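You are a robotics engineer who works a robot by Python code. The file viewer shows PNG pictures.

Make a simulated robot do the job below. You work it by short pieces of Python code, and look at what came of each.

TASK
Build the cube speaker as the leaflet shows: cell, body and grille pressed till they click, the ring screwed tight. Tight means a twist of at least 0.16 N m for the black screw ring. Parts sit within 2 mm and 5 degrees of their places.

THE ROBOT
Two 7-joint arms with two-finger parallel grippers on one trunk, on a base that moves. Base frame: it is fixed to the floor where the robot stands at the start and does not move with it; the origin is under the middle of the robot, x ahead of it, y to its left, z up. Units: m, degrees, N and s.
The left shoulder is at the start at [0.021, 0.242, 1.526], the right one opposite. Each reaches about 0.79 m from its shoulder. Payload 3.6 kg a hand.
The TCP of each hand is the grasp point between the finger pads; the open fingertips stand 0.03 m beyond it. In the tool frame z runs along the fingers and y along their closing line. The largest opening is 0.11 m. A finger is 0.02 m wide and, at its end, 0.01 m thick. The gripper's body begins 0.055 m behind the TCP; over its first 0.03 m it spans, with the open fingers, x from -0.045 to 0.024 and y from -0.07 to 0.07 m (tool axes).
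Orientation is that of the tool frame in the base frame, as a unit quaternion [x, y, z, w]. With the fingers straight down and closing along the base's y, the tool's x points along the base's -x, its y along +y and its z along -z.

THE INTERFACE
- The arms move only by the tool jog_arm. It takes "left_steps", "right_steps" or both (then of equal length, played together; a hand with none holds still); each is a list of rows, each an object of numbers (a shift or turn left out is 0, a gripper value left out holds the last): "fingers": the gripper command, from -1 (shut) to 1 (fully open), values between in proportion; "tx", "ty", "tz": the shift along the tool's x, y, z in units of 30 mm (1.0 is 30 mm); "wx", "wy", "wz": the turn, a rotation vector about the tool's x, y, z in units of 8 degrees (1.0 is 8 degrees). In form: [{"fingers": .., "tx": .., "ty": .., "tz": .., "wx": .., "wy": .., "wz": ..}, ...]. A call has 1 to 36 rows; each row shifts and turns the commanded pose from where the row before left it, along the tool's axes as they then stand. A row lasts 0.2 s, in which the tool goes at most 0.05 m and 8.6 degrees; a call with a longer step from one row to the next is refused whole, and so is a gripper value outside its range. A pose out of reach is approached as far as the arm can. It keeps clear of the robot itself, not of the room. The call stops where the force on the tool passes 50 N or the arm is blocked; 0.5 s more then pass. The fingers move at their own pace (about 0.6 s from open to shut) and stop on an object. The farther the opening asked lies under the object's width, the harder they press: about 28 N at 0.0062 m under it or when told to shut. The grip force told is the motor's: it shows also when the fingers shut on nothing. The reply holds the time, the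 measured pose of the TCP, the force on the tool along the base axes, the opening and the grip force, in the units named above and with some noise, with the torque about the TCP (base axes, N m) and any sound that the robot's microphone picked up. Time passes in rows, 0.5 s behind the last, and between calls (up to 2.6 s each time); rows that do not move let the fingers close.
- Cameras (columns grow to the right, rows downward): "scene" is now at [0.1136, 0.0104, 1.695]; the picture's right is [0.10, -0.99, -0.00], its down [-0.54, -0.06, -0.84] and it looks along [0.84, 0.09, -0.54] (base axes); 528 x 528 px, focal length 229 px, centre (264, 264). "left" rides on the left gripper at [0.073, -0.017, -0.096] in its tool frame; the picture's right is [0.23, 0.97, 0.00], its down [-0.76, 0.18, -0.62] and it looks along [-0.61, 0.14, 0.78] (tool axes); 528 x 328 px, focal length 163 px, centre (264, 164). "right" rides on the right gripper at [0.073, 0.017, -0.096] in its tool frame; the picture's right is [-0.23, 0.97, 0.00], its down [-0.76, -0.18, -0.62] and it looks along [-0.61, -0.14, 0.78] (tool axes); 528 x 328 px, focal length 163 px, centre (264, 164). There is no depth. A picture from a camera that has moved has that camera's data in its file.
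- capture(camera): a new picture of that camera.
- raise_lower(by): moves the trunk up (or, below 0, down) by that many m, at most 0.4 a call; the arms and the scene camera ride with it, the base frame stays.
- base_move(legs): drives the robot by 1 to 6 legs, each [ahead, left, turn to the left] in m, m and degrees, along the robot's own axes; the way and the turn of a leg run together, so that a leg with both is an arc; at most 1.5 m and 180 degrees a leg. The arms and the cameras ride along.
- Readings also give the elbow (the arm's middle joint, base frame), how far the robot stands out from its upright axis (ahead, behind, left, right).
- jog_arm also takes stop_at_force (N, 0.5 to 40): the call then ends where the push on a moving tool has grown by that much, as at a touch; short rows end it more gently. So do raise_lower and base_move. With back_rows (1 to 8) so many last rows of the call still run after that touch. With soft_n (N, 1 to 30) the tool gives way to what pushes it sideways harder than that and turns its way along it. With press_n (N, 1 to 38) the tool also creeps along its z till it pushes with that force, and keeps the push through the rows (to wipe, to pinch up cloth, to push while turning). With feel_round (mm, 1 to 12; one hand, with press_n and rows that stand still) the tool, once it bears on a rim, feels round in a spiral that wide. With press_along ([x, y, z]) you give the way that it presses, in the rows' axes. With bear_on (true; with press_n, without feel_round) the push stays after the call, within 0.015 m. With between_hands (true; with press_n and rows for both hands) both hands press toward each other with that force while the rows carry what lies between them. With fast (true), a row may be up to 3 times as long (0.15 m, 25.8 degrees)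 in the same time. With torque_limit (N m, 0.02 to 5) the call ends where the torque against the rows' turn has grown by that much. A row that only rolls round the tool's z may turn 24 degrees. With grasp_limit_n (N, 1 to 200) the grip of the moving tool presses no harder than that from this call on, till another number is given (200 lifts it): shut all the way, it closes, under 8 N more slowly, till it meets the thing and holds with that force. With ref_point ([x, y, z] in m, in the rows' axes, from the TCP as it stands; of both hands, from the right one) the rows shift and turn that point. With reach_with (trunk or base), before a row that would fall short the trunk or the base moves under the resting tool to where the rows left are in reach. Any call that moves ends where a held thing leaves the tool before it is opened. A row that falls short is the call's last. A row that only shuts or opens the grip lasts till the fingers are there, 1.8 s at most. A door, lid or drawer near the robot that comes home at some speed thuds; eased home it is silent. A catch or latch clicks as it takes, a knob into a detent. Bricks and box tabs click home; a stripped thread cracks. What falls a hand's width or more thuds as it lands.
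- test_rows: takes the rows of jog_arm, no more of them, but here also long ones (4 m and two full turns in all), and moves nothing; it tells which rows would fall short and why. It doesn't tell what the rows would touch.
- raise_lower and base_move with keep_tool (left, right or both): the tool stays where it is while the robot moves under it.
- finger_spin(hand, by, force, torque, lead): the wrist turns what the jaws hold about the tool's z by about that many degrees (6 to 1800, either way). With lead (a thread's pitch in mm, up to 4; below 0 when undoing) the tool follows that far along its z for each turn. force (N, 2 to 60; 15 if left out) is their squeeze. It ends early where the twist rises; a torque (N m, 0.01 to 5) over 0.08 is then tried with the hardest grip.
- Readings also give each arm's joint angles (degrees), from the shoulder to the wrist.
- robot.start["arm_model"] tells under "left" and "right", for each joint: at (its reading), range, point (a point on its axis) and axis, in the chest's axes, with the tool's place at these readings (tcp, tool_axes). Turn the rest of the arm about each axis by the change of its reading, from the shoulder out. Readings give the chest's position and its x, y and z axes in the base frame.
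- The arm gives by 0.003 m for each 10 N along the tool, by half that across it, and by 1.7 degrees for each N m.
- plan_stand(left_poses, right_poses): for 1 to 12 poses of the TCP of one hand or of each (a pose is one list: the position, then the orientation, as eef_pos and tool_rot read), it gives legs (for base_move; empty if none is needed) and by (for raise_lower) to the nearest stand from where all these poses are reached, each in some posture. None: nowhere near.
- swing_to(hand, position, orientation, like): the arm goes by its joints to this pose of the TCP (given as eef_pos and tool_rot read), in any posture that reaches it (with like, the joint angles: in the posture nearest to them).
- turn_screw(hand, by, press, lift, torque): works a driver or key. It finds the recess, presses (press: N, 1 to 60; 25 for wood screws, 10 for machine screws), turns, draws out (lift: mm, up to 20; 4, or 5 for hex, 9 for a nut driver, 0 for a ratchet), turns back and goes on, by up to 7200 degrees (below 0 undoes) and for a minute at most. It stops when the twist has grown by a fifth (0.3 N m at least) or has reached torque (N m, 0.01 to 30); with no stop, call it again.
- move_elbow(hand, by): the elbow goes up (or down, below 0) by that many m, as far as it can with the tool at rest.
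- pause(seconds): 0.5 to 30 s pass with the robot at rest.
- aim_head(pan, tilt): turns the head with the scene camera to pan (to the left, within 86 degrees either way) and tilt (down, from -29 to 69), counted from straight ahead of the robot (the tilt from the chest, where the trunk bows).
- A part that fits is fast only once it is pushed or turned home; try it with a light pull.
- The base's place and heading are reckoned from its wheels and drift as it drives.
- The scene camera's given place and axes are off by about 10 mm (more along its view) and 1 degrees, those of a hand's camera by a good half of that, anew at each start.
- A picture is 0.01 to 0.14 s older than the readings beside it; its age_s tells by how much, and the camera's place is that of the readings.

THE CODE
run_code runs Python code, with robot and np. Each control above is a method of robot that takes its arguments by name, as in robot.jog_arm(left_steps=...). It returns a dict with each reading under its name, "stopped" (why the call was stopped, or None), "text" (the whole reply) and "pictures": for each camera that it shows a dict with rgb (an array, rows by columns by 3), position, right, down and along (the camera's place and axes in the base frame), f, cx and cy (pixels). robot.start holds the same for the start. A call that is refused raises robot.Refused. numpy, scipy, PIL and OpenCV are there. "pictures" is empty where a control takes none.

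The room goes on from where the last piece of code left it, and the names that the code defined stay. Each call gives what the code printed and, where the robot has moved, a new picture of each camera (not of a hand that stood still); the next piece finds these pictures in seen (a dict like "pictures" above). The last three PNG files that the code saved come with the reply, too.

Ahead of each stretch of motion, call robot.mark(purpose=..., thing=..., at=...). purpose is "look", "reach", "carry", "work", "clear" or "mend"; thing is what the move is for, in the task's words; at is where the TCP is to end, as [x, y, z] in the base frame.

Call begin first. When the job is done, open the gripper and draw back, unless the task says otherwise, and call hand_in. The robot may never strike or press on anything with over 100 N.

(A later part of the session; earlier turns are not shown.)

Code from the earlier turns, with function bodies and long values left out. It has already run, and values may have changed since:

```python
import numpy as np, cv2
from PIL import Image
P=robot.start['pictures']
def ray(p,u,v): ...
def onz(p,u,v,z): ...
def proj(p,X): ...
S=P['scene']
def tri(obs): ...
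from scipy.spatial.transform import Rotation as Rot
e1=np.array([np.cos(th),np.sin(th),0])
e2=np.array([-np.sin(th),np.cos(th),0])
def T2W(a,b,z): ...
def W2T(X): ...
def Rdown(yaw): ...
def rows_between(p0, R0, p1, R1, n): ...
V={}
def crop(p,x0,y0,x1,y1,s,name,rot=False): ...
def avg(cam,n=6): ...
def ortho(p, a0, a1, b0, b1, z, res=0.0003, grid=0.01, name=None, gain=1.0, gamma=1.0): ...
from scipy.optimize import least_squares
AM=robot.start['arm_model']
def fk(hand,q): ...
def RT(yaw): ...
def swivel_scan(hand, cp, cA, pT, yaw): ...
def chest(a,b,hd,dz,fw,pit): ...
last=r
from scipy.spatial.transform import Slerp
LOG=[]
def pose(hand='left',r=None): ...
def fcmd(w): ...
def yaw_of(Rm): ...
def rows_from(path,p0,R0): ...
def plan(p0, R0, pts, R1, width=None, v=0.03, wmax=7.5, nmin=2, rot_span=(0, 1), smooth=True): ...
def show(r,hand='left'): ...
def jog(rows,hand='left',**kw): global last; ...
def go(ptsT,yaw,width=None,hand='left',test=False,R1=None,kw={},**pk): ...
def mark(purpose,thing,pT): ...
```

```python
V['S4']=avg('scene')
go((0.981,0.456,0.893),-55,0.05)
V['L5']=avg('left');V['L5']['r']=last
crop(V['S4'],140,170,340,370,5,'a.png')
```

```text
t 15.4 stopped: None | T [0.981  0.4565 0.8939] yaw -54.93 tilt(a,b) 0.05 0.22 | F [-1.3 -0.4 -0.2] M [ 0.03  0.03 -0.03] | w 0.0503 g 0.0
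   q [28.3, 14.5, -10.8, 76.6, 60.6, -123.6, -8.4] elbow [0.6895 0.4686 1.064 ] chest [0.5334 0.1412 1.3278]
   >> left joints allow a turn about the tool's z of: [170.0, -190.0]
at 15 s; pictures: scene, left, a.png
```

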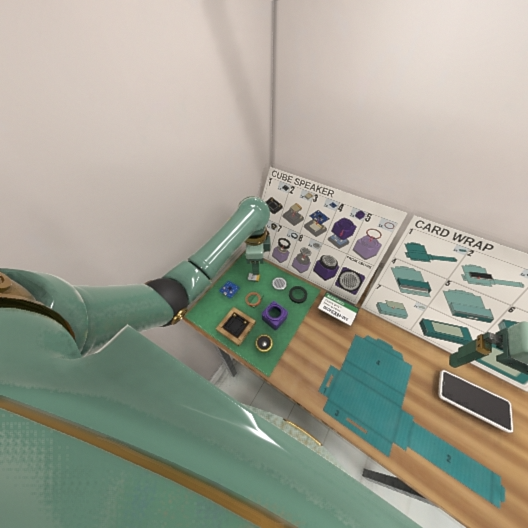

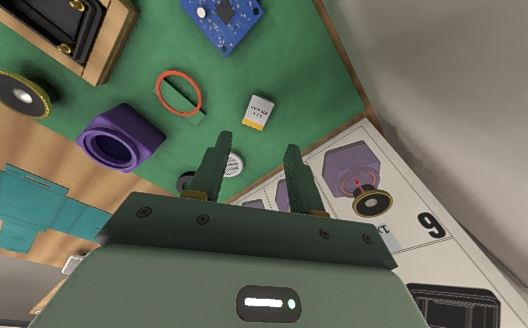

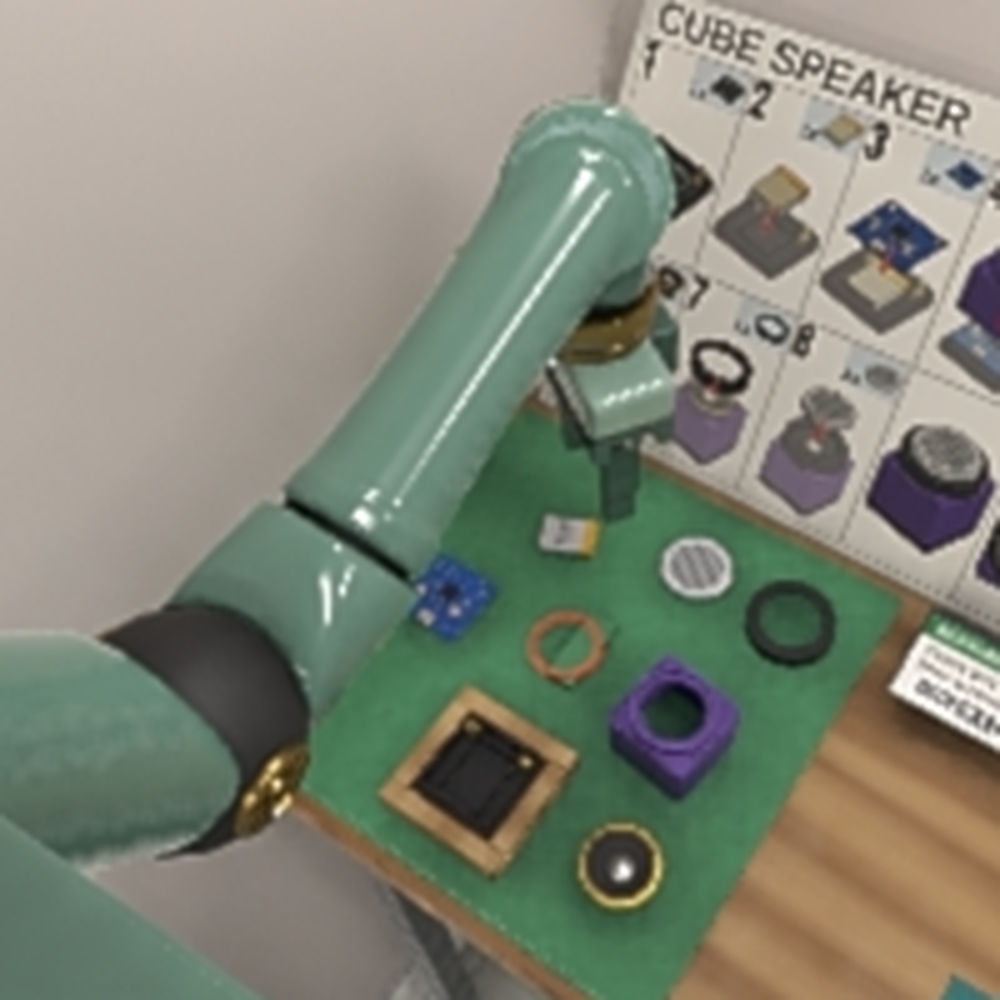

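```python
def jac(hand,q):
    m=AM[hand];Rm=np.eye(3);t=np.zeros(3);pts=[];axs=[]
    for i in range(7):
        ax=np.array(m['axis'][i]);ax=ax/np.linalg.norm(ax);p=np.array(m['point'][i])
        pts.append(Rm@p+t);axs.append(Rm@ax)
        Ri=Rot.from_rotvec(ax*np.radians(q[i]-m['at'][i])).as_matrix()
        t=Rm@(p-Ri@p)+t;Rm=Rm@Ri
    p=Rm@np.array(m['tcp'])+t;Rt=Rm@np.array(m['tool_axes']).T
    J=np.array([np.r_[np.cross(a,p-c),a] for a,c in zip(axs,pts)]).T
    return p,Rt,J,np.array(pts)
def ikstep(hand,q,pt,Rt,null=None):
    q=np.array(q,float)
    if null is not None:
        p,Rm,J,_=jac(hand,q);N=np.eye(7)-np.linalg.pinv(J)@J;q+=N@null(q)
    for it in range(5):
        p,Rm,J,_=jac(hand,q)
        e=np.r_[pt-p,Rot.from_matrix(Rt@Rm.T).as_rotvec()]
        q+=np.degrees(np.linalg.pinv(J)@e)
    return q
def sim(q0,q1,n,null=None):
    p0,R0,_,_=jac('left',q0);p1,R1,_,_=jac('left',q1)
    sl=Slerp([0,1],Rot.from_matrix(np.array([R0,R1])));q=np.array(q0)
    for s in np.arange(1,n+1)/n: q=ikstep('left',q,p0+(p1-p0)*s,sl(s).as_matrix(),null)
    return q
q3=[29.3,-13.5,13.8,93.8,52.6,-163.0,57.1];q4=[26.4,6.9,-3.1,85.2,61.4,-138.9,19.6];q5=[28.3,14.5,-10.8,76.6,60.6,-123.6,-8.4]
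print(sim(q3,q4,14).round(1),q4);print(sim(q4,q5,8).round(1),q5)
mid=np.mean(AM['left']['range'],1);home=np.array([27,41.6,-54.4,99.9,77.1,-101.4,77.2])
for nm,h in (('mid',mid),('home',home)):
  for k in (0.02,0.05,0.1):
    print(nm,k,sim(q3,q4,14,lambda q:k*(h-q)).round(1),sim(q4,q5,8,lambda q:k*(h-q)).round(1))
```

```text
[  26.4    7.5   -3.9   85.2   62.2 -138.7   20.2] [26.4, 6.9, -3.1, 85.2, 61.4, -138.9, 19.6]
[  28.3   14.5  -10.8   76.6   60.6 -123.6   -8.4] [28.3, 14.5, -10.8, 76.6, 60.6, -123.6, -8.4]
mid 0.02 [  26.4    2.     2.6   85.2   54.9 -139.7   14.7] [  28.4   15.1  -11.6   76.6   61.3 -123.3   -8. ]
mid 0.05 [  27.5   -6.6   12.8   85.2   41.1 -138.1    3.7] [  28.6   16.   -13.    76.6   62.4 -122.8   -7.3]
mid 0.1 [  30.7  -15.7   24.6   85.2   23.5 -132.2  -10.7] [  29.1   17.7  -15.5   76.6   64.3 -121.7   -6.1]
home 0.02 [  27.2   13.2  -10.7   85.2   68.5 -136.    24.6] [  29.4   18.8  -17.1   76.6   65.4 -121.    -5.5]
home 0.05 [  29.2   20.2  -19.7   85.2   74.8 -130.8   28.5] [  31.5   23.9  -25.2   76.6   70.7 -116.8   -2.6]
home 0.1 [  33.4   28.3  -31.9   85.2   80.9 -122.2   31.4] [  35.1   29.4  -35.3   76.6   76.1 -111.    -0.1]
at 15 s; pictures: none, as the robot has not moved
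```

```python
crop(V['L5'],130,0,330,200,5.5,'a.png')
crop(V['L4'],80,0,340,200,4.5,'b.png')
crop(V['L5'],0,0,180,180,6,'c.png')
```

```text
at 15 s; pictures: a.png, b.png, c.png
```

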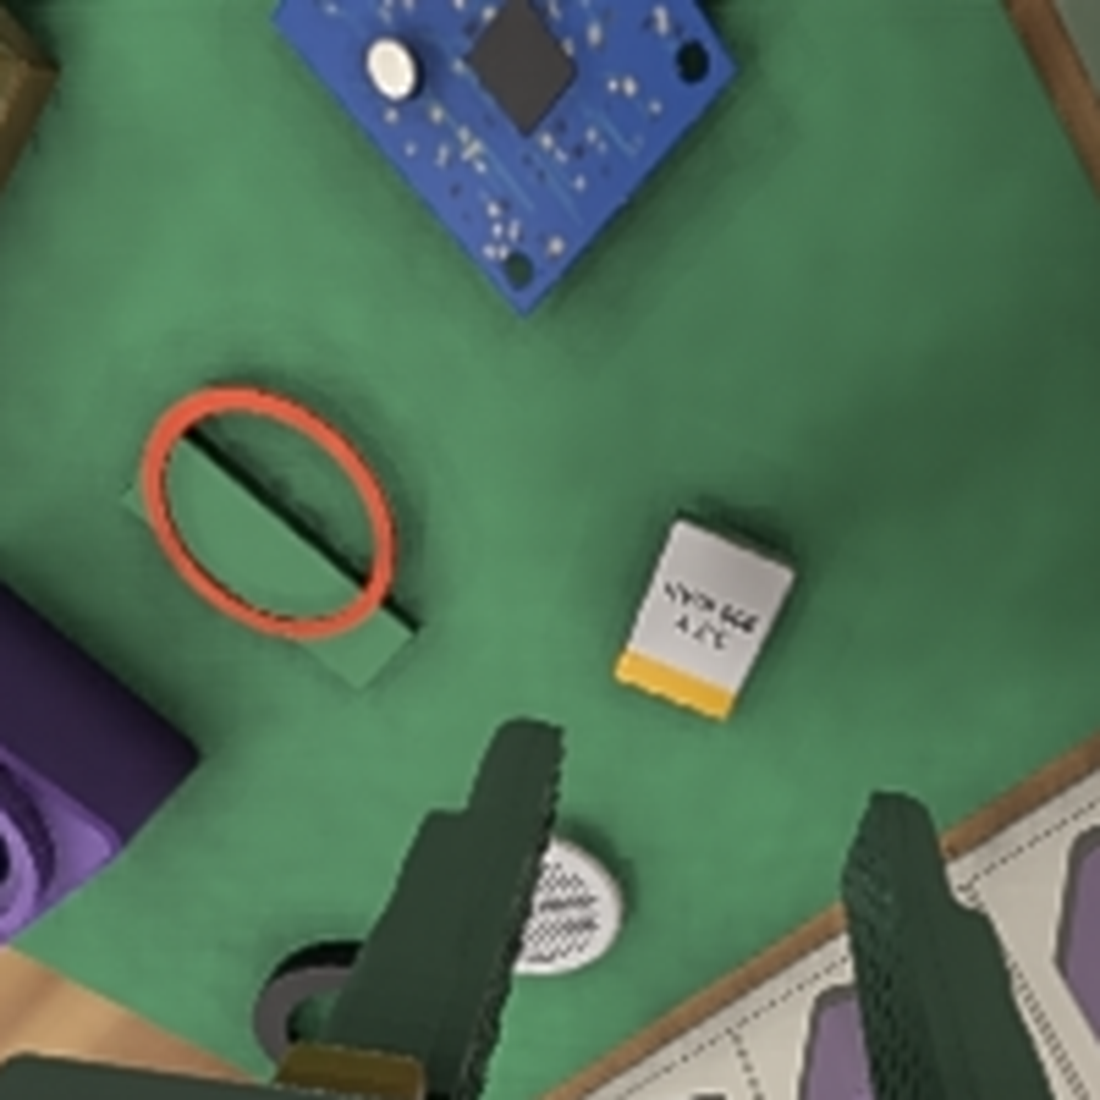

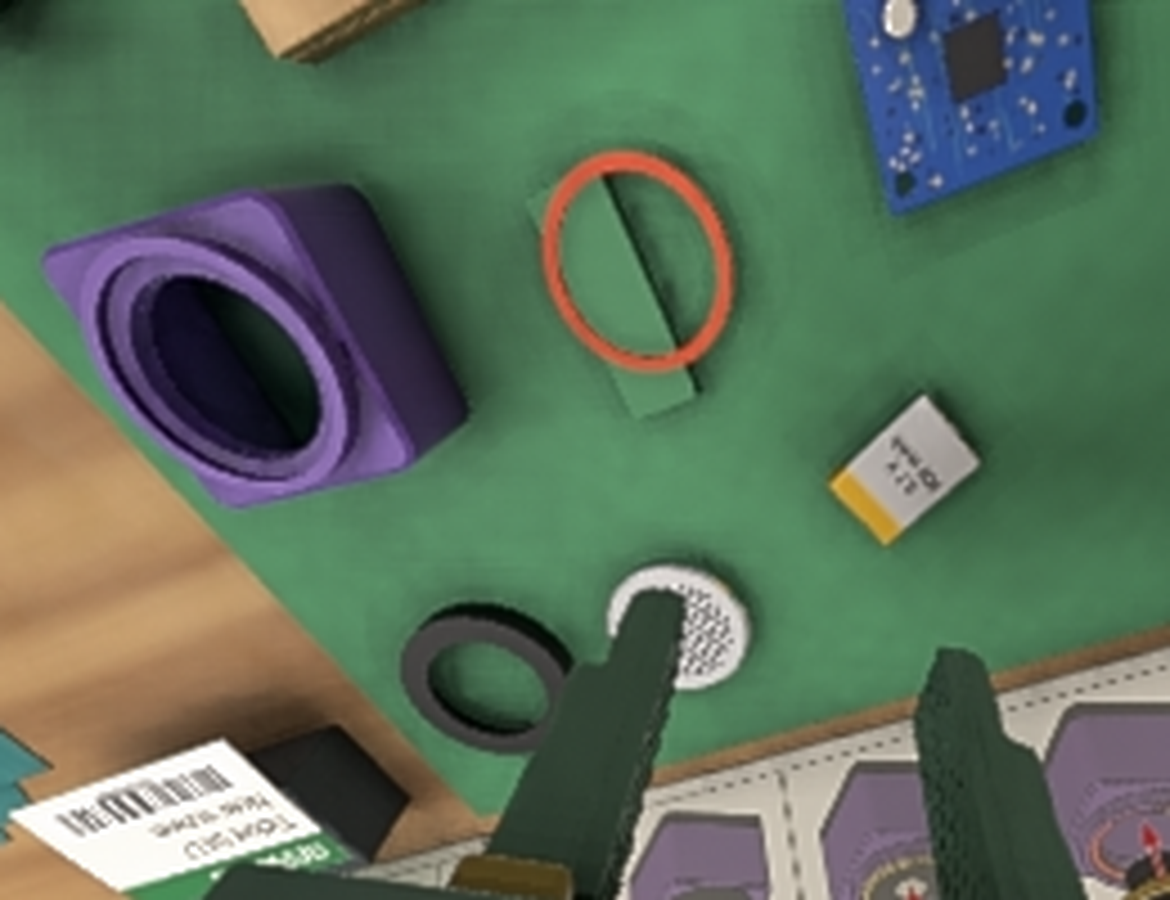

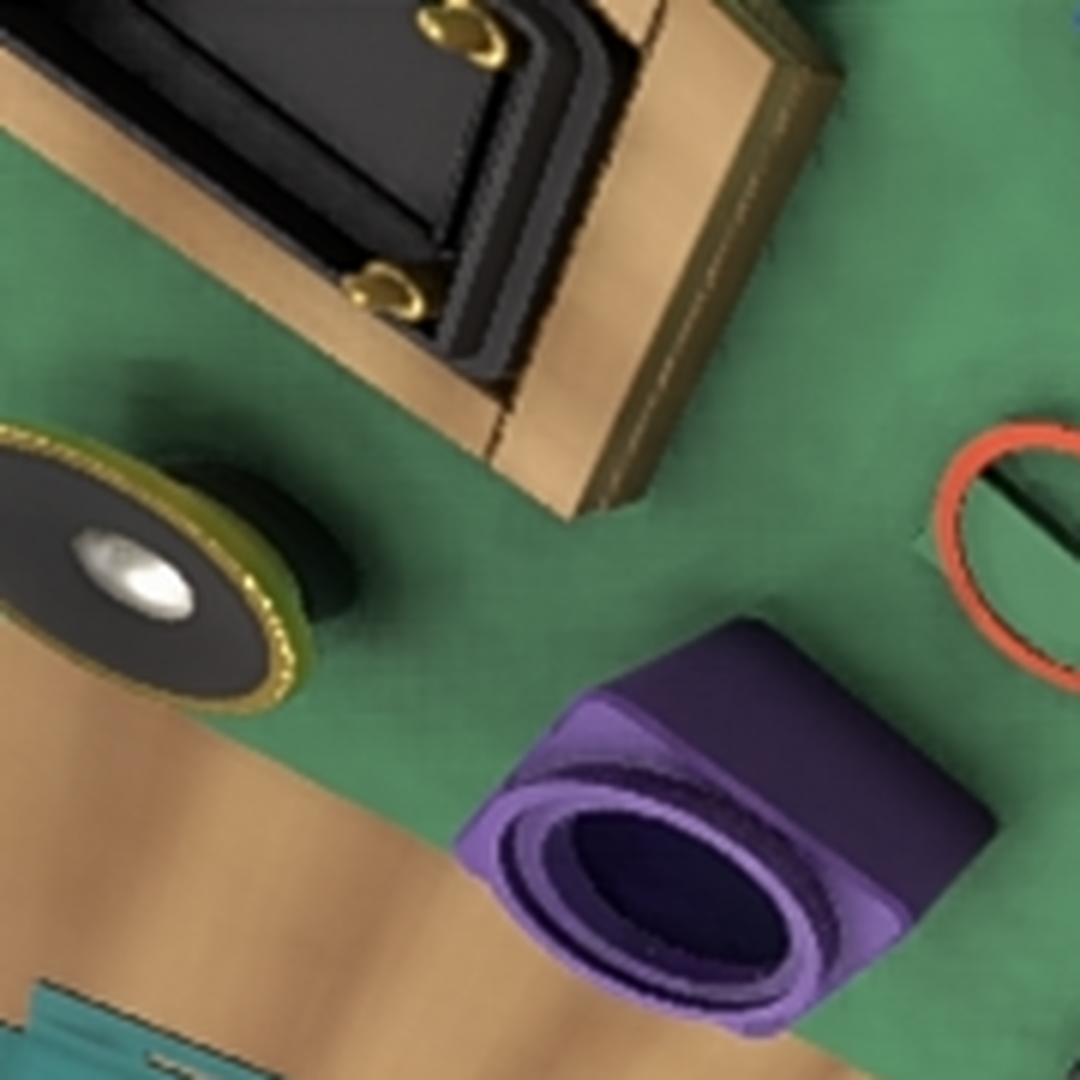

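```python
def corr(p,d):
    A=np.array([p['right'],p['down'],p['along']]).T
    U,_,Vt=np.linalg.svd(A);A=U@Vt
    A2=A@Rot.from_rotvec(np.radians(d[:3])).as_matrix()
    q=dict(p);q['position']=np.array(p['position'])+A@(np.array(d[3:6])*1e-3)
    q['right'],q['down'],q['along']=A2.T
    if len(d)>6: q['f']=p['f']*(1+d[6]/100)
    return q
OBS={}
def add(view,x0,y0,s,d,rot=None):
    for n,(X,Y) in d.items():
        OBS.setdefault(n,[]).append((view,x0+X/s,y0+Y/s) if rot is None else (view,rot[0]-X/s,rot[1]-Y/s))
add('L5',130,0,5.5,dict(pNR=(271,17),pFR=(526,318),pFL=(742,68),hR=(518,270),hL=(692,62),capR=(391,68),cWN=(679,518),cWF=(796,572),cYF=(725,720),cYN=(613,677),rFL=(413,631),rFR=(358,688),rNR=(123,497)))
add('L5',0,0,6,dict(jFR=(570,521),jFL=(775,64),jFRb=(645,497)))
add('L4',80,0,4.5,dict(pFR=(893,216),pFL=(1101,131),hR=(905,184),hL=(1075,114),capR=(899,16),cWN=(925,393),cWF=(981,461),cYF=(886,546),cYN=(829,484),rFL=(693,394),rFR=(637,421),rNR=(528,203),jFR=(278,58),jFRb=(313,63)))
add('L3',0,0,5.5,dict(pFL=(197,266),pFR=(348,323),pNR=(253,523),hL=(199,289),hR=(321,336),capR=(244,435),cWF=(416,103),cWN=(416,185),cYN=(535,174),cYF=(527,89),rFL=(581,315),rFR=(648,334),rNR=(593,560),jFL=(319,686)),rot=(375,145))
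names=[n for n in OBS if len(OBS[n])>1]
X0=np.array([tri([(V[v],u,w) for v,u,w in OBS[n]])[0] for n in names])
def res(x):
    d=x[:6];X=x[6:].reshape(-1,3);C={v:corr(V[v],d) for v in ('L3','L4','L5')};o=[]
    for n,Xi in zip(names,X):
        for v,u,w in OBS[n]: o+=list((proj(C[v],Xi)-[u,w])/0.3)
    return np.r_[o,d[:3]/0.6,d[3:6]/4]
x0=np.r_[np.zeros(6),X0.ravel()];print('before',np.sqrt(np.mean((res(x0)[:-6]*0.3)**2)))
s=least_squares(res,x0,x_scale=np.r_[np.ones(6),np.full(X0.size,1e-3)]);print('after',np.sqrt(np.mean((s.fun[:-6]*0.3)**2)),s.x[:6])
print(np.sqrt(np.diag(np.linalg.inv(s.jac.T@s.jac)))[:6])
for n,Xi in zip(names,s.x[6:].reshape(-1,3)): print(n,W2T(Xi))
D=s.x[:6]
```

```text
before 1.3441832459673526
after 0.2524351545873935 [-0.7828  0.2493 -0.9317  4.9989 -3.4319 -5.378 ]
[0.3469 0.4346 0.424  1.9832 2.8334 3.079 ]
pNR [0.8669 0.4749 0.8165]
pFR [0.9137 0.4744 0.8151]
pFL [0.9141 0.5216 0.8153]
hR [0.9087 0.4788 0.8172]
hL [0.9091 0.5165 0.8171]
capR [0.8824 0.4843 0.8224]
cWN [0.9532 0.4722 0.8168]
cWF [0.9754 0.4826 0.8178]
cYF [0.9902 0.4511 0.8183]
cYN [0.9673 0.4401 0.8174]
rFL [0.9341 0.4144 0.8144]
rFR [0.9345 0.3965 0.8163]
rNR [0.8837 0.3958 0.8159]
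jFR [0.8481 0.3649 0.8262]
jFL [0.8465 0.4442 0.8237]
jFRb [0.8464 0.3612 0.8059]
at 15 s; pictures: none, as the robot has not moved
```

```python
def tile(items,name):
    ims=[]
    for p,x0,y0,x1,y1,s in items:
        a=255*(np.asarray(p['rgb'],float)/255)**0.6
        ims.append(np.array(Image.fromarray(a.astype(np.uint8)).crop((x0,y0,x1,y1)).resize((int((x1-x0)*s),int((y1-y0)*s)),Image.BICUBIC)))
    Image.fromarray(np.concatenate(ims,1)).save(name)
tile([(V['L1'],165,115,215,175,11),(V['L1'],300,135,350,195,11)],'a.png')
tile([(V['L5'],195,115,245,175,11),(V['L5'],270,135,320,195,11)],'b.png')
P['left']['rgb'].shape
tile([(P['left'],165,115,215,175,11),(P['left'],300,135,350,195,11)],'c.png')
# nominal mount
Ms=[]
for r in LOG:
    pass
for k,(pp,qq) in {'L4':pose('left',V['L4']['r']),'L5':pose('left',V['L5']['r'])}.items():
    print(qq.inv().apply(V[k]['position']-pp),[qq.inv().apply(V[k][a]) for a in ('right','down','along')])
pp,qq=pose('left',robot.start);print(qq.inv().apply(P['left']['position']-pp),[qq.inv().apply(P['left'][a]) for a in ('right','down','along')])
```

```text
[ 0.0742 -0.0166 -0.0975] [array([ 0.2268,  0.974 , -0.0012]), array([-0.7614,  0.1766, -0.6238]), array([-0.6074,  0.1424,  0.7815])]
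[ 0.0736 -0.018  -0.0965] [array([ 0.2258,  0.9741, -0.0004]), array([-0.7623,  0.1764, -0.6227]), array([-0.6065,  0.1409,  0.7825])]
[ 0.0728 -0.0166 -0.0968] [array([0.2279, 0.9737, 0.0003]), array([-0.762 ,  0.1786, -0.6225]), array([-0.6061,  0.1417,  0.7826])]
at 15 s; pictures: a.png, b.png, c.png
```

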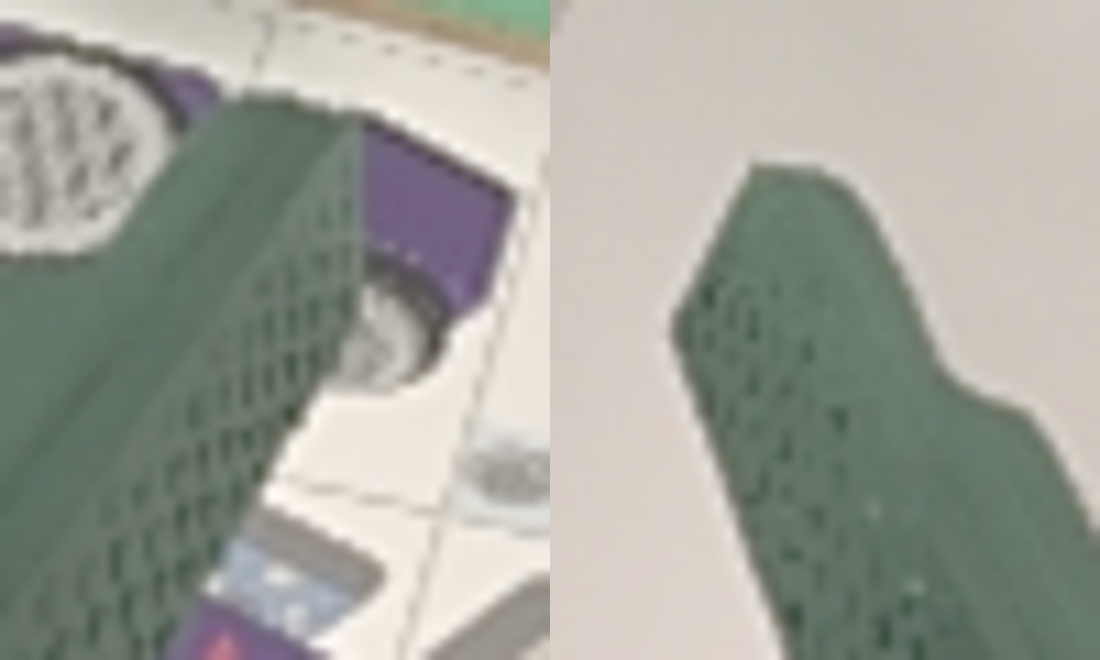

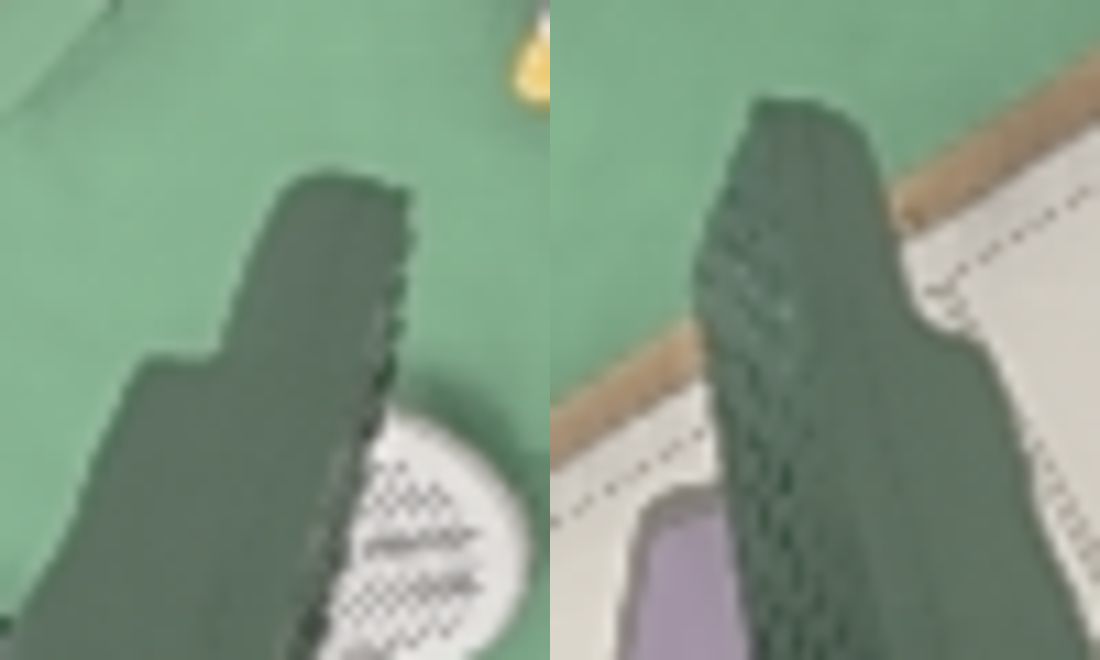

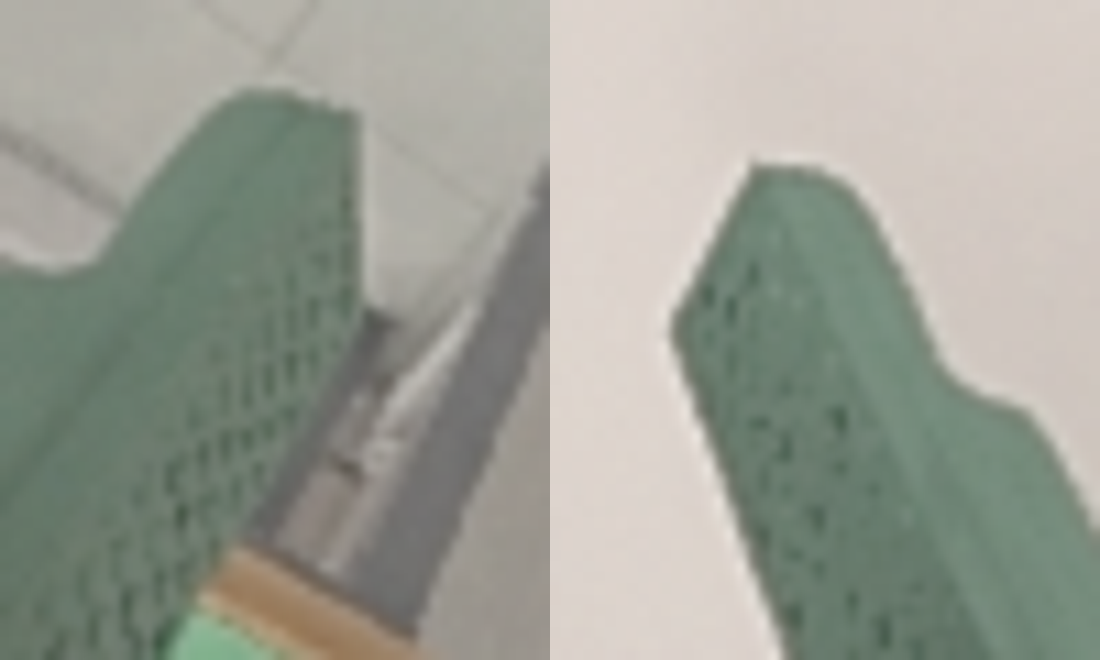

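```python
for i in range(6):
    r=robot.capture(camera='left');p=r['pictures']['left'];print(p['position'],p['right'],p['along'],p['age_s'])
print(r.keys())
print(last['left_eef_pos'],last['left_tool_rot'])
for k in ('L1','L2','L3'): print(k,V[k]['position'])
print(Rot.from_quat([0.241,0.97,0.001,0.001]).inv().apply(V['L1']['position']-np.array([0.968,-0.1131,1.1935])))
print(Rot.from_quat([0.241,0.97,0.006,-0.016]).inv().apply(V['L2']['position']-np.array([0.9699,-0.1141,0.9764])))
print(Rot.from_quat([0.241,0.97,0.006,-0.016]).inv().apply(V['L3']['position']-np.array([1.0312,-0.1456,0.9754])))
print(Rot.from_quat([0,1,0,0]).inv().apply(P['right']['position']-np.array(robot.start['right_eef_pos'])))
```

```text
[ 1.0525 -0.0439  0.9905] [0.9561 0.2927 0.0039] [ 0.1847 -0.593  -0.7837] 0.042
[ 1.0525 -0.0439  0.9905] [0.9561 0.2927 0.0039] [ 0.1847 -0.593  -0.7837] 0.042
[ 1.0525 -0.0439  0.9905] [0.9561 0.2927 0.0039] [ 0.1847 -0.593  -0.7837] 0.042
[ 1.0525 -0.0439  0.9905] [0.9561 0.2927 0.0039] [ 0.1847 -0.593  -0.7837] 0.042
[ 1.0525 -0.0439  0.9905] [0.9561 0.2927 0.0039] [ 0.1847 -0.593  -0.7837] 0.042
[ 1.0525 -0.0439  0.9905] [0.9561 0.2927 0.0039] [ 0.1847 -0.593  -0.7837] 0.042
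dict_keys(['stopped', 'text', 'taken', 'pictures'])
[1.0758, -0.1158, 0.8939] [0.682, 0.731, 0.002, 0.0]
L1 [ 0.897  -0.0932  1.29  ]
L2 [ 0.9007 -0.0955  1.0744]
L3 [ 0.9607 -0.1284  1.0744]
[ 0.0719 -0.0154 -0.0966]
[ 0.0731 -0.0156 -0.0956]
[ 0.0737 -0.0174 -0.0966]
[ 0.0711  0.019  -0.0966]
at 15 s; pictures: none, as the robot has not moved
```

```python
MNT=np.array([0.0730,-0.0170,-0.0963])
AMNT=np.array([[0.2276,0.9737,0],[-0.762,0.178,-0.6226],[-0.6063,0.1417,0.7825]]).T
U,_,Vt=np.linalg.svd(AMNT);AMNT=U@Vt
TOOLCAM=dict(position=MNT,right=AMNT[:,0],down=AMNT[:,1],along=AMNT[:,2],f=163.3,cx=264.,cy=164.)
def toolpose(p):
    A=np.array([p['right'],p['down'],p['along']]).T;U,_,Vt=np.linalg.svd(A);A=U@Vt
    Rt=A@AMNT.T;return np.array(p['position'])-Rt@MNT,Rot.from_matrix(Rt)
FOB=[((1,-1,0.1103),(197.5,125.2)),((-1,-1,0.1103),(197.9,143.6)),((1,1,0.1103),(318.5,149.7)),((-1,1,0.1103),(310.9,164.7)),
     ((1,-1,0.0503),(232.5,132.2)),((1,1,0.0503),(288.5,143.9)),((-1,1,0.0503),(283.1,159.7))]
def fres(d,hx=0.01,zt=0.03,c=0):
    C=corr(TOOLCAM,d)
    return np.concatenate([proj(C,[sx*hx,sy*(w/2+c),zt])-uv for (sx,sy,w),uv in FOB])
print(fres(np.zeros(6)).round(1));print(fres(D).round(1))
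s=least_squares(lambda x:np.r_[fres(x[:6],x[6]*1e-3,0.03,x[7]*1e-3)/0.25,x[:3]/0.6,x[3:6]/4],[0,0,0,0,0,0,10,0]);print(s.x,s.fun.round(1))
def res(x):
    d=x[:6];X=x[8:].reshape(-1,3);C={v:corr(V[v],d) for v in ('L3','L4','L5')};o=[]
    for n,Xi in zip(names,X):
        for v,u,w in OBS[n]: o+=list((proj(C[v],Xi)-[u,w])/0.3)
    return np.r_[o,fres(d,x[6]*1e-3,0.03,x[7]*1e-3)/0.25,d[:3]/0.6,d[3:6]/4]
x0=np.r_[np.zeros(6),10,0,X0.ravel()]
s=least_squares(res,x0,x_scale=np.r_[np.ones(8),np.full(X0.size,1e-3)]);print('after',np.sqrt(np.mean((s.fun[:-20]*0.3)**2)),s.x[:8],s.fun[-20:].round(1))
print(np.sqrt(np.diag(np.linalg.inv(s.jac.T@s.jac)))[:8])
for n,Xi in zip(names,s.x[8:].reshape(-1,3)): print(n,W2T(Xi))
D=s.x[:6]
```

```text
[ 2.6 -7.6  2.4 -4.8  7.5 -5.4  5.7 -3.3  4.7 -6.8  6.  -6.3  4.2 -4. ]
[-1.2 -5.3 -1.3 -3.5 -0.5 -2.4 -1.7 -1.3 -0.3 -4.2 -0.9 -3.4 -2.3 -2.2]
[ 0.4457  0.1105  0.2039  4.118  -2.5333 -8.0825  9.344   0.9427] [-0.   0.1 -0.1 -0.1  0.5  0.5 -0.2  0.3  0.   0.5  0.9 -0.6 -1.2 -0.8
  0.7  0.2  0.3  1.  -0.6 -2. ]
after 0.2680963877736897 [-0.7103  0.7441  0.1152  2.2886 -5.6915 -8.3284  9.4191  0.9484] [-0.4 -0.2 -0.7 -0.2  0.4  0.8 -1.3 -0.1  0.8  0.6  1.8 -0.2 -1.3 -0.9
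 -1.2  1.2  0.2  0.6 -1.4 -2.1]
[0.1469 0.1184 0.1047 0.359  0.3896 0.876  0.1194 0.2613]
pNR [0.8631 0.4778 0.8132]
pFR [0.9108 0.4768 0.8122]
pFL [0.9116 0.5248 0.8134]
hR [0.9057 0.4813 0.8143]
hL [0.9064 0.5196 0.8151]
capR [0.879  0.4871 0.8197]
cWN [0.9511 0.474  0.8138]
cWF [0.9738 0.4844 0.8149]
cYF [0.9887 0.4521 0.8151]
cYN [0.9651 0.4412 0.8141]
rFL [0.9311 0.4153 0.8104]
rFR [0.9313 0.3971 0.8121]
rNR [0.8795 0.3968 0.8111]
jFR [0.8428 0.3656 0.821 ]
jFL [0.8419 0.4465 0.8197]
jFRb [0.8412 0.3621 0.8001]
at 15 s; pictures: none, as the robot has not moved
```

```python
from scipy.ndimage import map_coordinates
MT=np.array([e1,e2,[0,0,1]]).T   # table->world
def projT(C,XT): return proj(C,np.asarray(XT)@MT.T)
def samp(img,uv):
    return np.stack([map_coordinates(img[...,c],[uv[...,1]-0.5,uv[...,0]-0.5],order=1,mode='nearest') for c in range(3)],-1)
def rect(a,b,yaw,l,w,n=12,m=0.12,sides=(0,1,2,3)):
    c,s_=np.cos(np.radians(yaw)),np.sin(np.radians(yaw));u=np.array([c,s_]);v=np.array([-s_,c]);t=np.linspace(-0.5+m,0.5-m,n)[:,None];ctr=np.array([a,b])
    S_=[(ctr+u*l/2+t*w*v,u),(ctr+v*w/2+t*l*u,v),(ctr-u*l/2+t*w*v,-u),(ctr-v*w/2+t*l*u,-v)]
    return np.concatenate([S_[i][0] for i in sides]),np.concatenate([np.tile(S_[i][1],(n,1)) for i in sides])
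def circ(a,b,r,n=48,inner=False):
    t=np.arange(n)*2*np.pi/n;N=np.c_[np.cos(t),np.sin(t)]
    return np.array([a,b])+r*N,(-N if inner else N)
def curve(C,PN,ztop,zbot=None,mode='sil'):
    # returns 3D points, image points, image normals, validity
    Pp,N=PN;cam=W2T(C['position']);face=((cam[:2]-Pp)*N).sum(1)>0
    zt=np.broadcast_to(ztop,len(Pp))
    z=np.where(face,zbot,zt) if (mode=='sil' and zbot is not None) else zt
    X=np.c_[Pp,z];Tn=np.c_[-N[:,1],N[:,0],np.zeros(len(N))]
    uv=projT(C,X);t=projT(C,X+1e-4*Tn)-uv;t/=np.linalg.norm(t,axis=1)[:,None];nn=np.c_[t[:,1],-t[:,0]]
    sg=np.sign(((projT(C,X+1e-4*np.c_[N,np.zeros(len(N))])-uv)*nn).sum(1));nn*=sg[:,None]
    ok=np.ones(len(Pp),bool)
    if mode=='far': ok=~face
    if mode=='near': ok=face
    ok&=((X@MT.T-C['position'])@C['along']>0.02)
    return uv,nn,ok
def green(c): return (c[...,1]-0.5*(c[...,0]+c[...,2]))/(c.sum(-1)/3+15)
def findedge(img,uv,nn,fn,rng=3.0,thr=0.0):
    # fn: scalar that rises from inside to outside
    t=np.arange(-rng-1,rng+1.01,0.25);pr=fn(samp(img,uv[:,None]+t[None,:,None]*nn[:,None]))
    g=(pr[:,4:]-pr[:,:-4]);tg=t[2:-2];g=g*np.exp(-(tg/(1.5*rng))**2)
    k=np.argmax(g,1);off=np.zeros(len(uv));st=g[np.arange(len(uv)),k]
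    for i in range(len(uv)):
        w=np.clip(g[i]-0.35*st[i],0,None)*(np.abs(tg-tg[k[i]])<=1.3);off[i]=(w*tg).sum()/max(w.sum(),1e-9)
    ok=(st>thr)&(uv[:,0]>3)&(uv[:,0]<img.shape[1]-3)&(uv[:,1]>3)&(uv[:,1]<img.shape[0]-3)
    return uv+off[:,None]*nn,ok
def gripmask(w,margin=3):
    C=corr(TOOLCAM,D);m=np.zeros((328,528),np.uint8)
    cv2.fillPoly(m,[np.array([(84,205),(104,178),(140,186),(385,220),(400,262),(440,328),(25,328),(95,235)])],1)
    for sy in(-1,1):
        for z0,z1,tk in ((0.0305,-0.06,0.011),(0.005,-0.06,0.02)):
            B=np.array([[x,sy*(w/2+y),z] for x in(-0.0105,0.0105) for y in(0,tk) for z in(z0,z1)])
            cv2.fillConvexPoly(m,cv2.convexHull(proj(C,B).astype(np.int32)),1)
    return cv2.dilate(m,np.ones((2*margin+1,2*margin+1),np.uint8))>0
for k,w in dict(L1=.11,L2=.11,L3=.11,L4=.05,L5=.05).items(): V[k]['w']=w;V[k]['rgb']=np.asarray(V[k]['rgb'],float)
lum=lambda c:c.mean(-1)
FN=dict(g=lambda c:(c[...,1]-0.5*(c[...,0]+c[...,2])),ng=lambda c:-(c[...,1]-c[...,0]),gb=lambda c:c[...,1]-c[...,2],gr=lambda c:c[...,1]-c[...,0],dark=lambda c:-lum(c),light=lum,nr=lambda c:-c[...,0],r=lambda c:c[...,0],G=lambda c:c[...,1],nb=lambda c:-c[...,2])
def fit(par,free,prims,views,prior={},iters=(4,2.5,1.5),extra=None,verbose=True,camf=None,sig=0.3):
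    par=dict(par);camf=camf or (lambda v,p:corr(V[v],D))
    for rng in iters:
        ob=[]
        for v in views:
            C=camf(v,par);mk=gripmask(V[v]['w']) if 'w' in V[v] else None
            for j,(nm,f,fn,thr) in enumerate(prims):
                o=f(C,par,v)
                if o is None: continue
                uv,nn,ok=o;e,ok2=findedge(V[v]['rgb'],uv,nn,FN[fn],rng,thr);ok=ok&ok2
                if mk is not None: ok&=~mk[np.clip(uv[:,1],0,327).astype(int),np.clip(uv[:,0],0,527).astype(int)]
                if ok.sum()>2: ob.append((v,j,e[ok],ok))
        def rs(x,split=False):
            p=dict(par);p.update(zip(free,x));Cs={v:camf(v,p) for v in views};o=[]
            for v,j,e,ok in ob:
                uv,nn,_=prims[j][1](Cs[v],p,v);o.append(((e-uv[ok])*nn[ok]).sum(1)/sig)
            if split: return o
            o=np.concatenate(o);o=np.sign(o)*np.sqrt(2*np.log1p(o**2/2))
            return np.r_[o,[(p[k]-m)/sd for k,(m,sd) in prior.items()],extra(p) if extra else []]
        s=least_squares(rs,[par[k] for k in free],x_scale='jac',diff_step=None,max_nfev=25);par.update(zip(free,s.x))
    sd=np.sqrt(np.diag(np.linalg.pinv(s.jac.T@s.jac)))
    if verbose:
        print('; '.join('%s %.2f±%.2f'%(k,par[k],e) for k,e in zip(free,sd)))
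        print(' | '.join('%s %s n%d m%.2f s%.2f'%(v,prims[j][0],len(o),np.median(o)*sig,1.48*sig*np.median(abs(o-np.median(o)))) for (v,j,_,_),o in zip(ob,rs(s.x,True))))
    return par
def overlay(v,prims,par,box,s,name,camf=None,gamma=0.7):
    C=(camf or (lambda v,p:corr(V[v],D)))(v,par);x0,y0,x1,y1=box
    a=(255*(np.asarray(V[v]['rgb'],float)/255)**gamma).astype(np.uint8)
    im=np.array(Image.fromarray(a).crop(box).resize((int((x1-x0)*s),int((y1-y0)*s)),Image.BICUBIC))
    for nm,f,fn,thr in prims:
        o=f(C,par,v)
        if o is None: continue
        for (u,w),ok in zip(o[0],o[2]):
            if ok and abs(u)<2000 and abs(w)<2000: cv2.circle(im,(int(round((u-x0)*s-.5)),int(round((w-y0)*s-.5))),2,(255,0,255),-1)
    if name: Image.fromarray(im).save(name)
    return im
k3=1e-3
def gz(p,PN): return (p['gz']+p['gta']*(PN[0][:,0]/k3-p['ga'])/24+p['gtb']*(PN[0][:,1]/k3-p['gb'])/24)*k3
def gask(C,p,inner):
    PN=circ(p['ga']*k3,p['gb']*k3,p['gri' if inner else 'gro']*k3,40,inner);z=gz(p,PN);return curve(C,PN,z,z-p['gt']*k3)
prims=[('mat',lambda C,p,v:curve(C,rect(p['ma']*k3,p['mb']*k3,p['my'],p['ml']*k3,p['mw']*k3,40,0.02),p['mz']*k3),'ng',12),
 ('pcb',lambda C,p,v:curve(C,rect(p['pa']*k3,p['pb']*k3,p['py'],p['pl']*k3,p['pl']*k3,14,0.06),p['pz']*k3,(p['pz']-1.2)*k3),'gb',15),
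 ('go',lambda C,p,v:gask(C,p,False),'gr',25),('gi',lambda C,p,v:gask(C,p,True),'gr',25),
 ('cell',lambda C,p,v:curve(C,rect(p['ca']*k3,p['cb']*k3,p['cy'],p['cl']*k3,p['cw']*k3,10,0.1),p['cz']*k3,mode='top'),'nr',25),
 ('jig',lambda C,p,v:curve(C,rect(p['ja']*k3,p['jb']*k3,p['jy'],p['jl']*k3,p['jl']*k3,20,0.04),p['jz']*k3,mode='top'),'nr',25),
 ('grille',lambda C,p,v:curve(C,circ(p['ra']*k3,p['rb']*k3,p['rr']*k3,40),p['rz']*k3,mode='far'),'nr',25),
]
par=dict(ma=897,mb=403,my=0,ml=308,mw=306,mz=802,pa=887,pb=501,py=-1,pl=48,pz=813,ga=901,gb=415,gz=813,gta=0,gtb=0,gt=1.5,gro=23,gri=19.5,ca=970,cb=463,cy=-65.5,cl=35.5,cw=25.5,cz=814.5,ja=801,jb=406,jy=0,jl=83,jz=820,ra=995,rb=376,rr=23,rz=810)
par.update({'d%d'%i:D[i] for i in range(6)});par.update(oa=0,ob=0,oy=0,hx=9.4,fc=0.95)
def camf(v,p):
    C=corr(V[v],[p['d%d'%i] for i in range(6)])
    if v in('L1','L2'):
        Rz=Rot.from_euler('z',p['oy'],degrees=True);c0=np.array([0.4524,-0.1125,0])
        C['position']=c0+Rz.apply(C['position']-c0)+T2W(p['oa']*k3,p['ob']*k3,0)
        for a in('right','down','along'): C[a]=Rz.apply(C[a])
    return C
overlay('L2',prims,par,(140,0,430,210),4,'a.png',camf);overlay('L4',prims,par,(20,0,380,210),3,'b.png',camf);overlay('L5',prims,par,(20,0,380,210),3,'c.png',camf);
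```

```text
at 15 s; pictures: a.png, b.png, c.png
```

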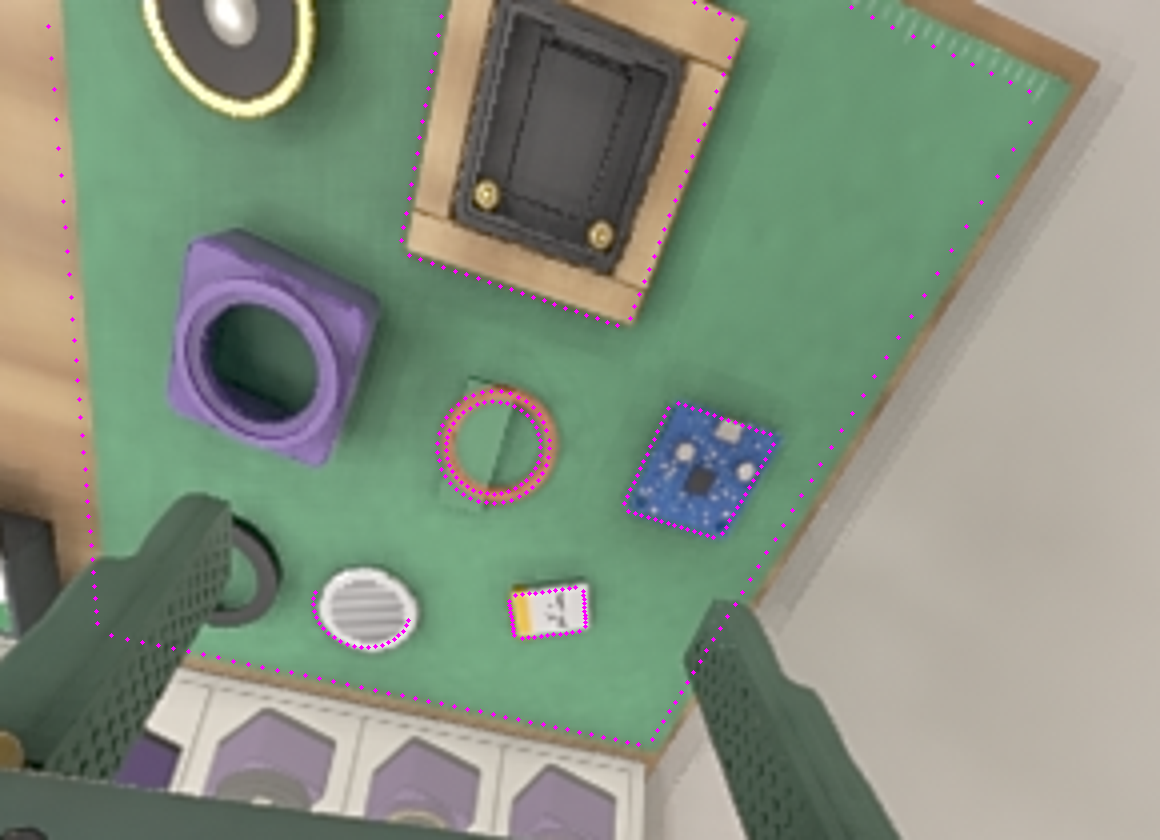

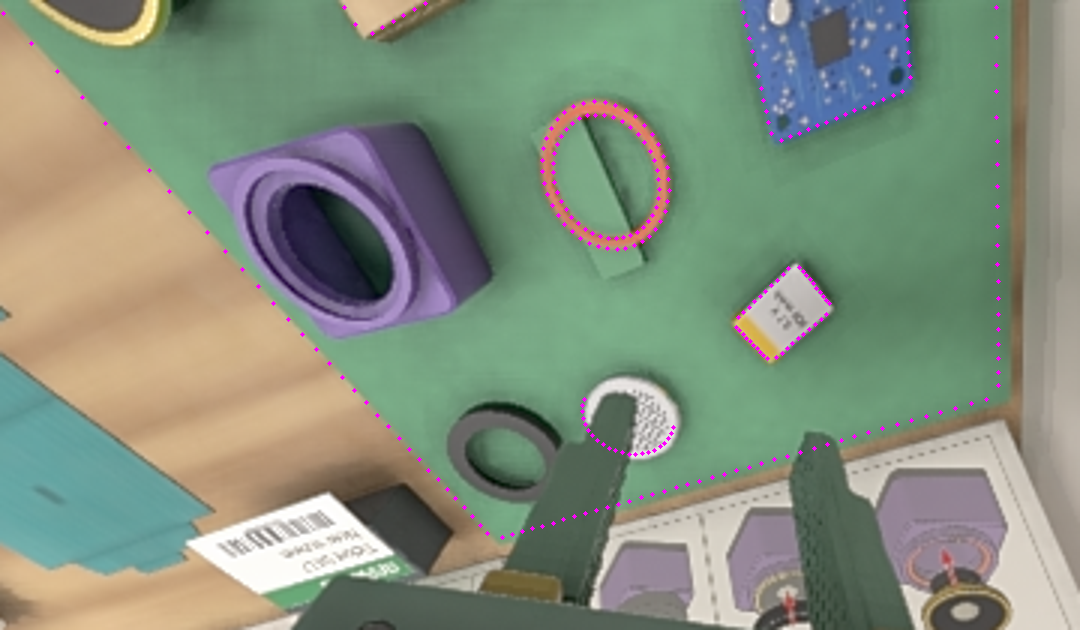

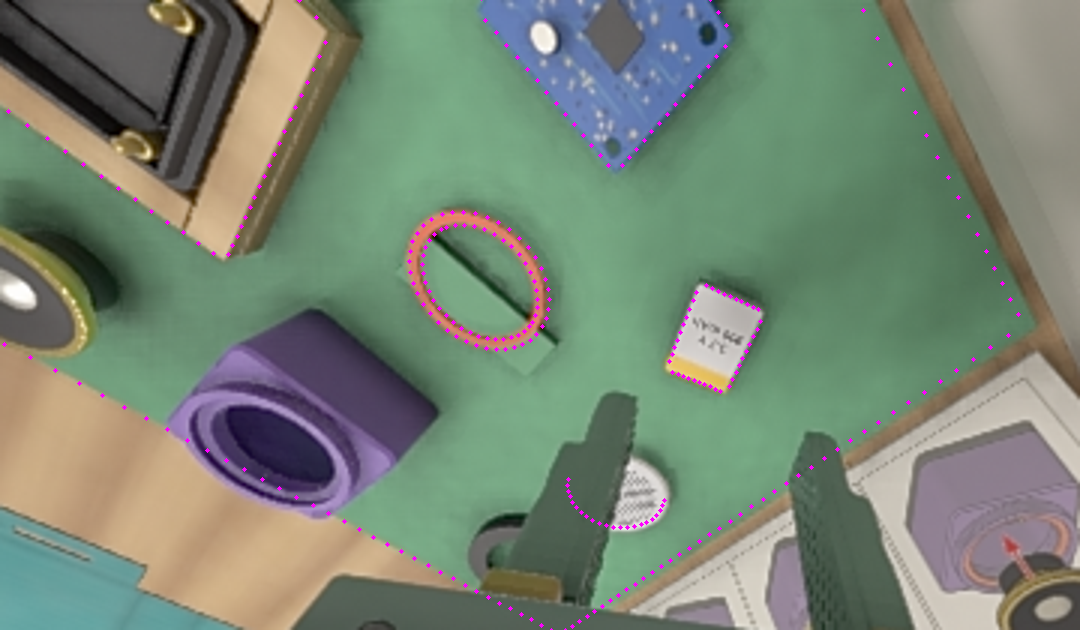

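```python
par.update(mb=406,mw=310,ma=897,ml=314)
free=[k for k in par if k not in ('gt',)]
prior={'d%d'%i:(0,0.6 if i<3 else 4) for i in range(6)};prior.update(oa=(0,3),ob=(0,3),oy=(0,0.3))
ex=lambda p:fres([p['d%d'%i] for i in range(6)],p['hx']*k3,0.03,p['fc']*k3)/0.12
par1=fit(par,free,prims,['L1','L2','L3','L4','L5'],prior,iters=(5,3,2,1.5),extra=ex,camf=camf,sig=0.25)
print(ex(par1)*0.12)
```

```text
ma 896.22±0.10; mb 405.40±0.10; my 0.13±0.05; ml 314.54±0.21; mw 307.75±0.20; mz 803.70±0.17; pa 886.98±0.12; pb 500.89±0.11; py -0.98±0.11; pl 48.36±0.07; pz 812.67±0.17; ga 899.87±0.09; gb 414.63±0.09; gz 813.23±0.14; gta 0.19±0.15; gtb -0.07±0.12; gro 23.06±0.03; gri 19.16±0.03; ca 970.22±0.10; cb 462.27±0.07; cy -65.69±0.24; cl 36.11±0.09; cw 25.84±0.10; cz 812.21±0.21; ja 800.35±0.14; jb 405.30±0.17; jy 0.06±0.07; jl 82.45±0.08; jz 820.35±0.14; ra 996.14±0.29; rb 376.94±0.11; rr 23.15±0.14; rz 811.36±0.48; d0 -0.50±0.02; d1 0.41±0.03; d2 -0.04±0.04; d3 3.33±0.10; d4 -5.12±0.06; d5 -8.32±0.22; oa 1.47±0.16; ob -2.25±0.23; oy 0.09±0.03; hx 9.40±0.05; fc 0.95±0.08
L1 mat n128 m0.03 s0.07 | L1 pcb n53 m0.11 s0.20 | L1 go n40 m0.48 s0.16 | L1 gi n40 m0.60 s0.11 | L1 cell n40 m0.03 s0.21 | L1 jig n74 m0.06 s0.11 | L1 grille n21 m0.17 s0.06 | L2 mat n91 m-0.24 s0.05 | L2 pcb n53 m0.00 s0.10 | L2 go n40 m0.16 s0.07 | L2 gi n40 m0.29 s0.10 | L2 cell n40 m0.00 s0.13 | L2 jig n55 m-0.01 s0.18 | L2 grille n21 m-0.09 s0.12 | L3 mat n79 m-0.07 s0.06 | L3 pcb n52 m0.00 s0.09 | L3 go n40 m0.07 s0.10 | L3 gi n40 m0.12 s0.08 | L3 cell n40 m-0.05 s0.16 | L3 jig n17 m0.03 s0.06 | L3 grille n22 m-0.03 s0.15 | L4 mat n72 m0.25 s0.08 | L4 pcb n31 m0.07 s0.15 | L4 go n40 m-0.03 s0.17 | L4 gi n40 m-0.16 s0.06 | L4 cell n40 m0.10 s0.26 | L4 jig n5 m0.04 s0.02 | L4 grille n8 m0.16 s0.21 | L5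 mat n50 m0.02 s0.09 | L5 pcb n30 m-0.12 s0.13 | L5 go n40 m-0.18 s0.06 | L5 gi n40 m-0.14 s0.15 | L5 cell n40 m-0.04 s0.12 | L5 jig n37 m-0.06 s0.05 | L5 grille n9 m-0.02 s0.16
[-0.0789 -0.1717 -0.1376 -0.2167  0.0803  0.3242 -0.3117  0.1232  0.0966
  0.0852  0.3194 -0.0157 -0.3984 -0.176 ]
at 15 s; pictures: none, as the robot has not moved
```

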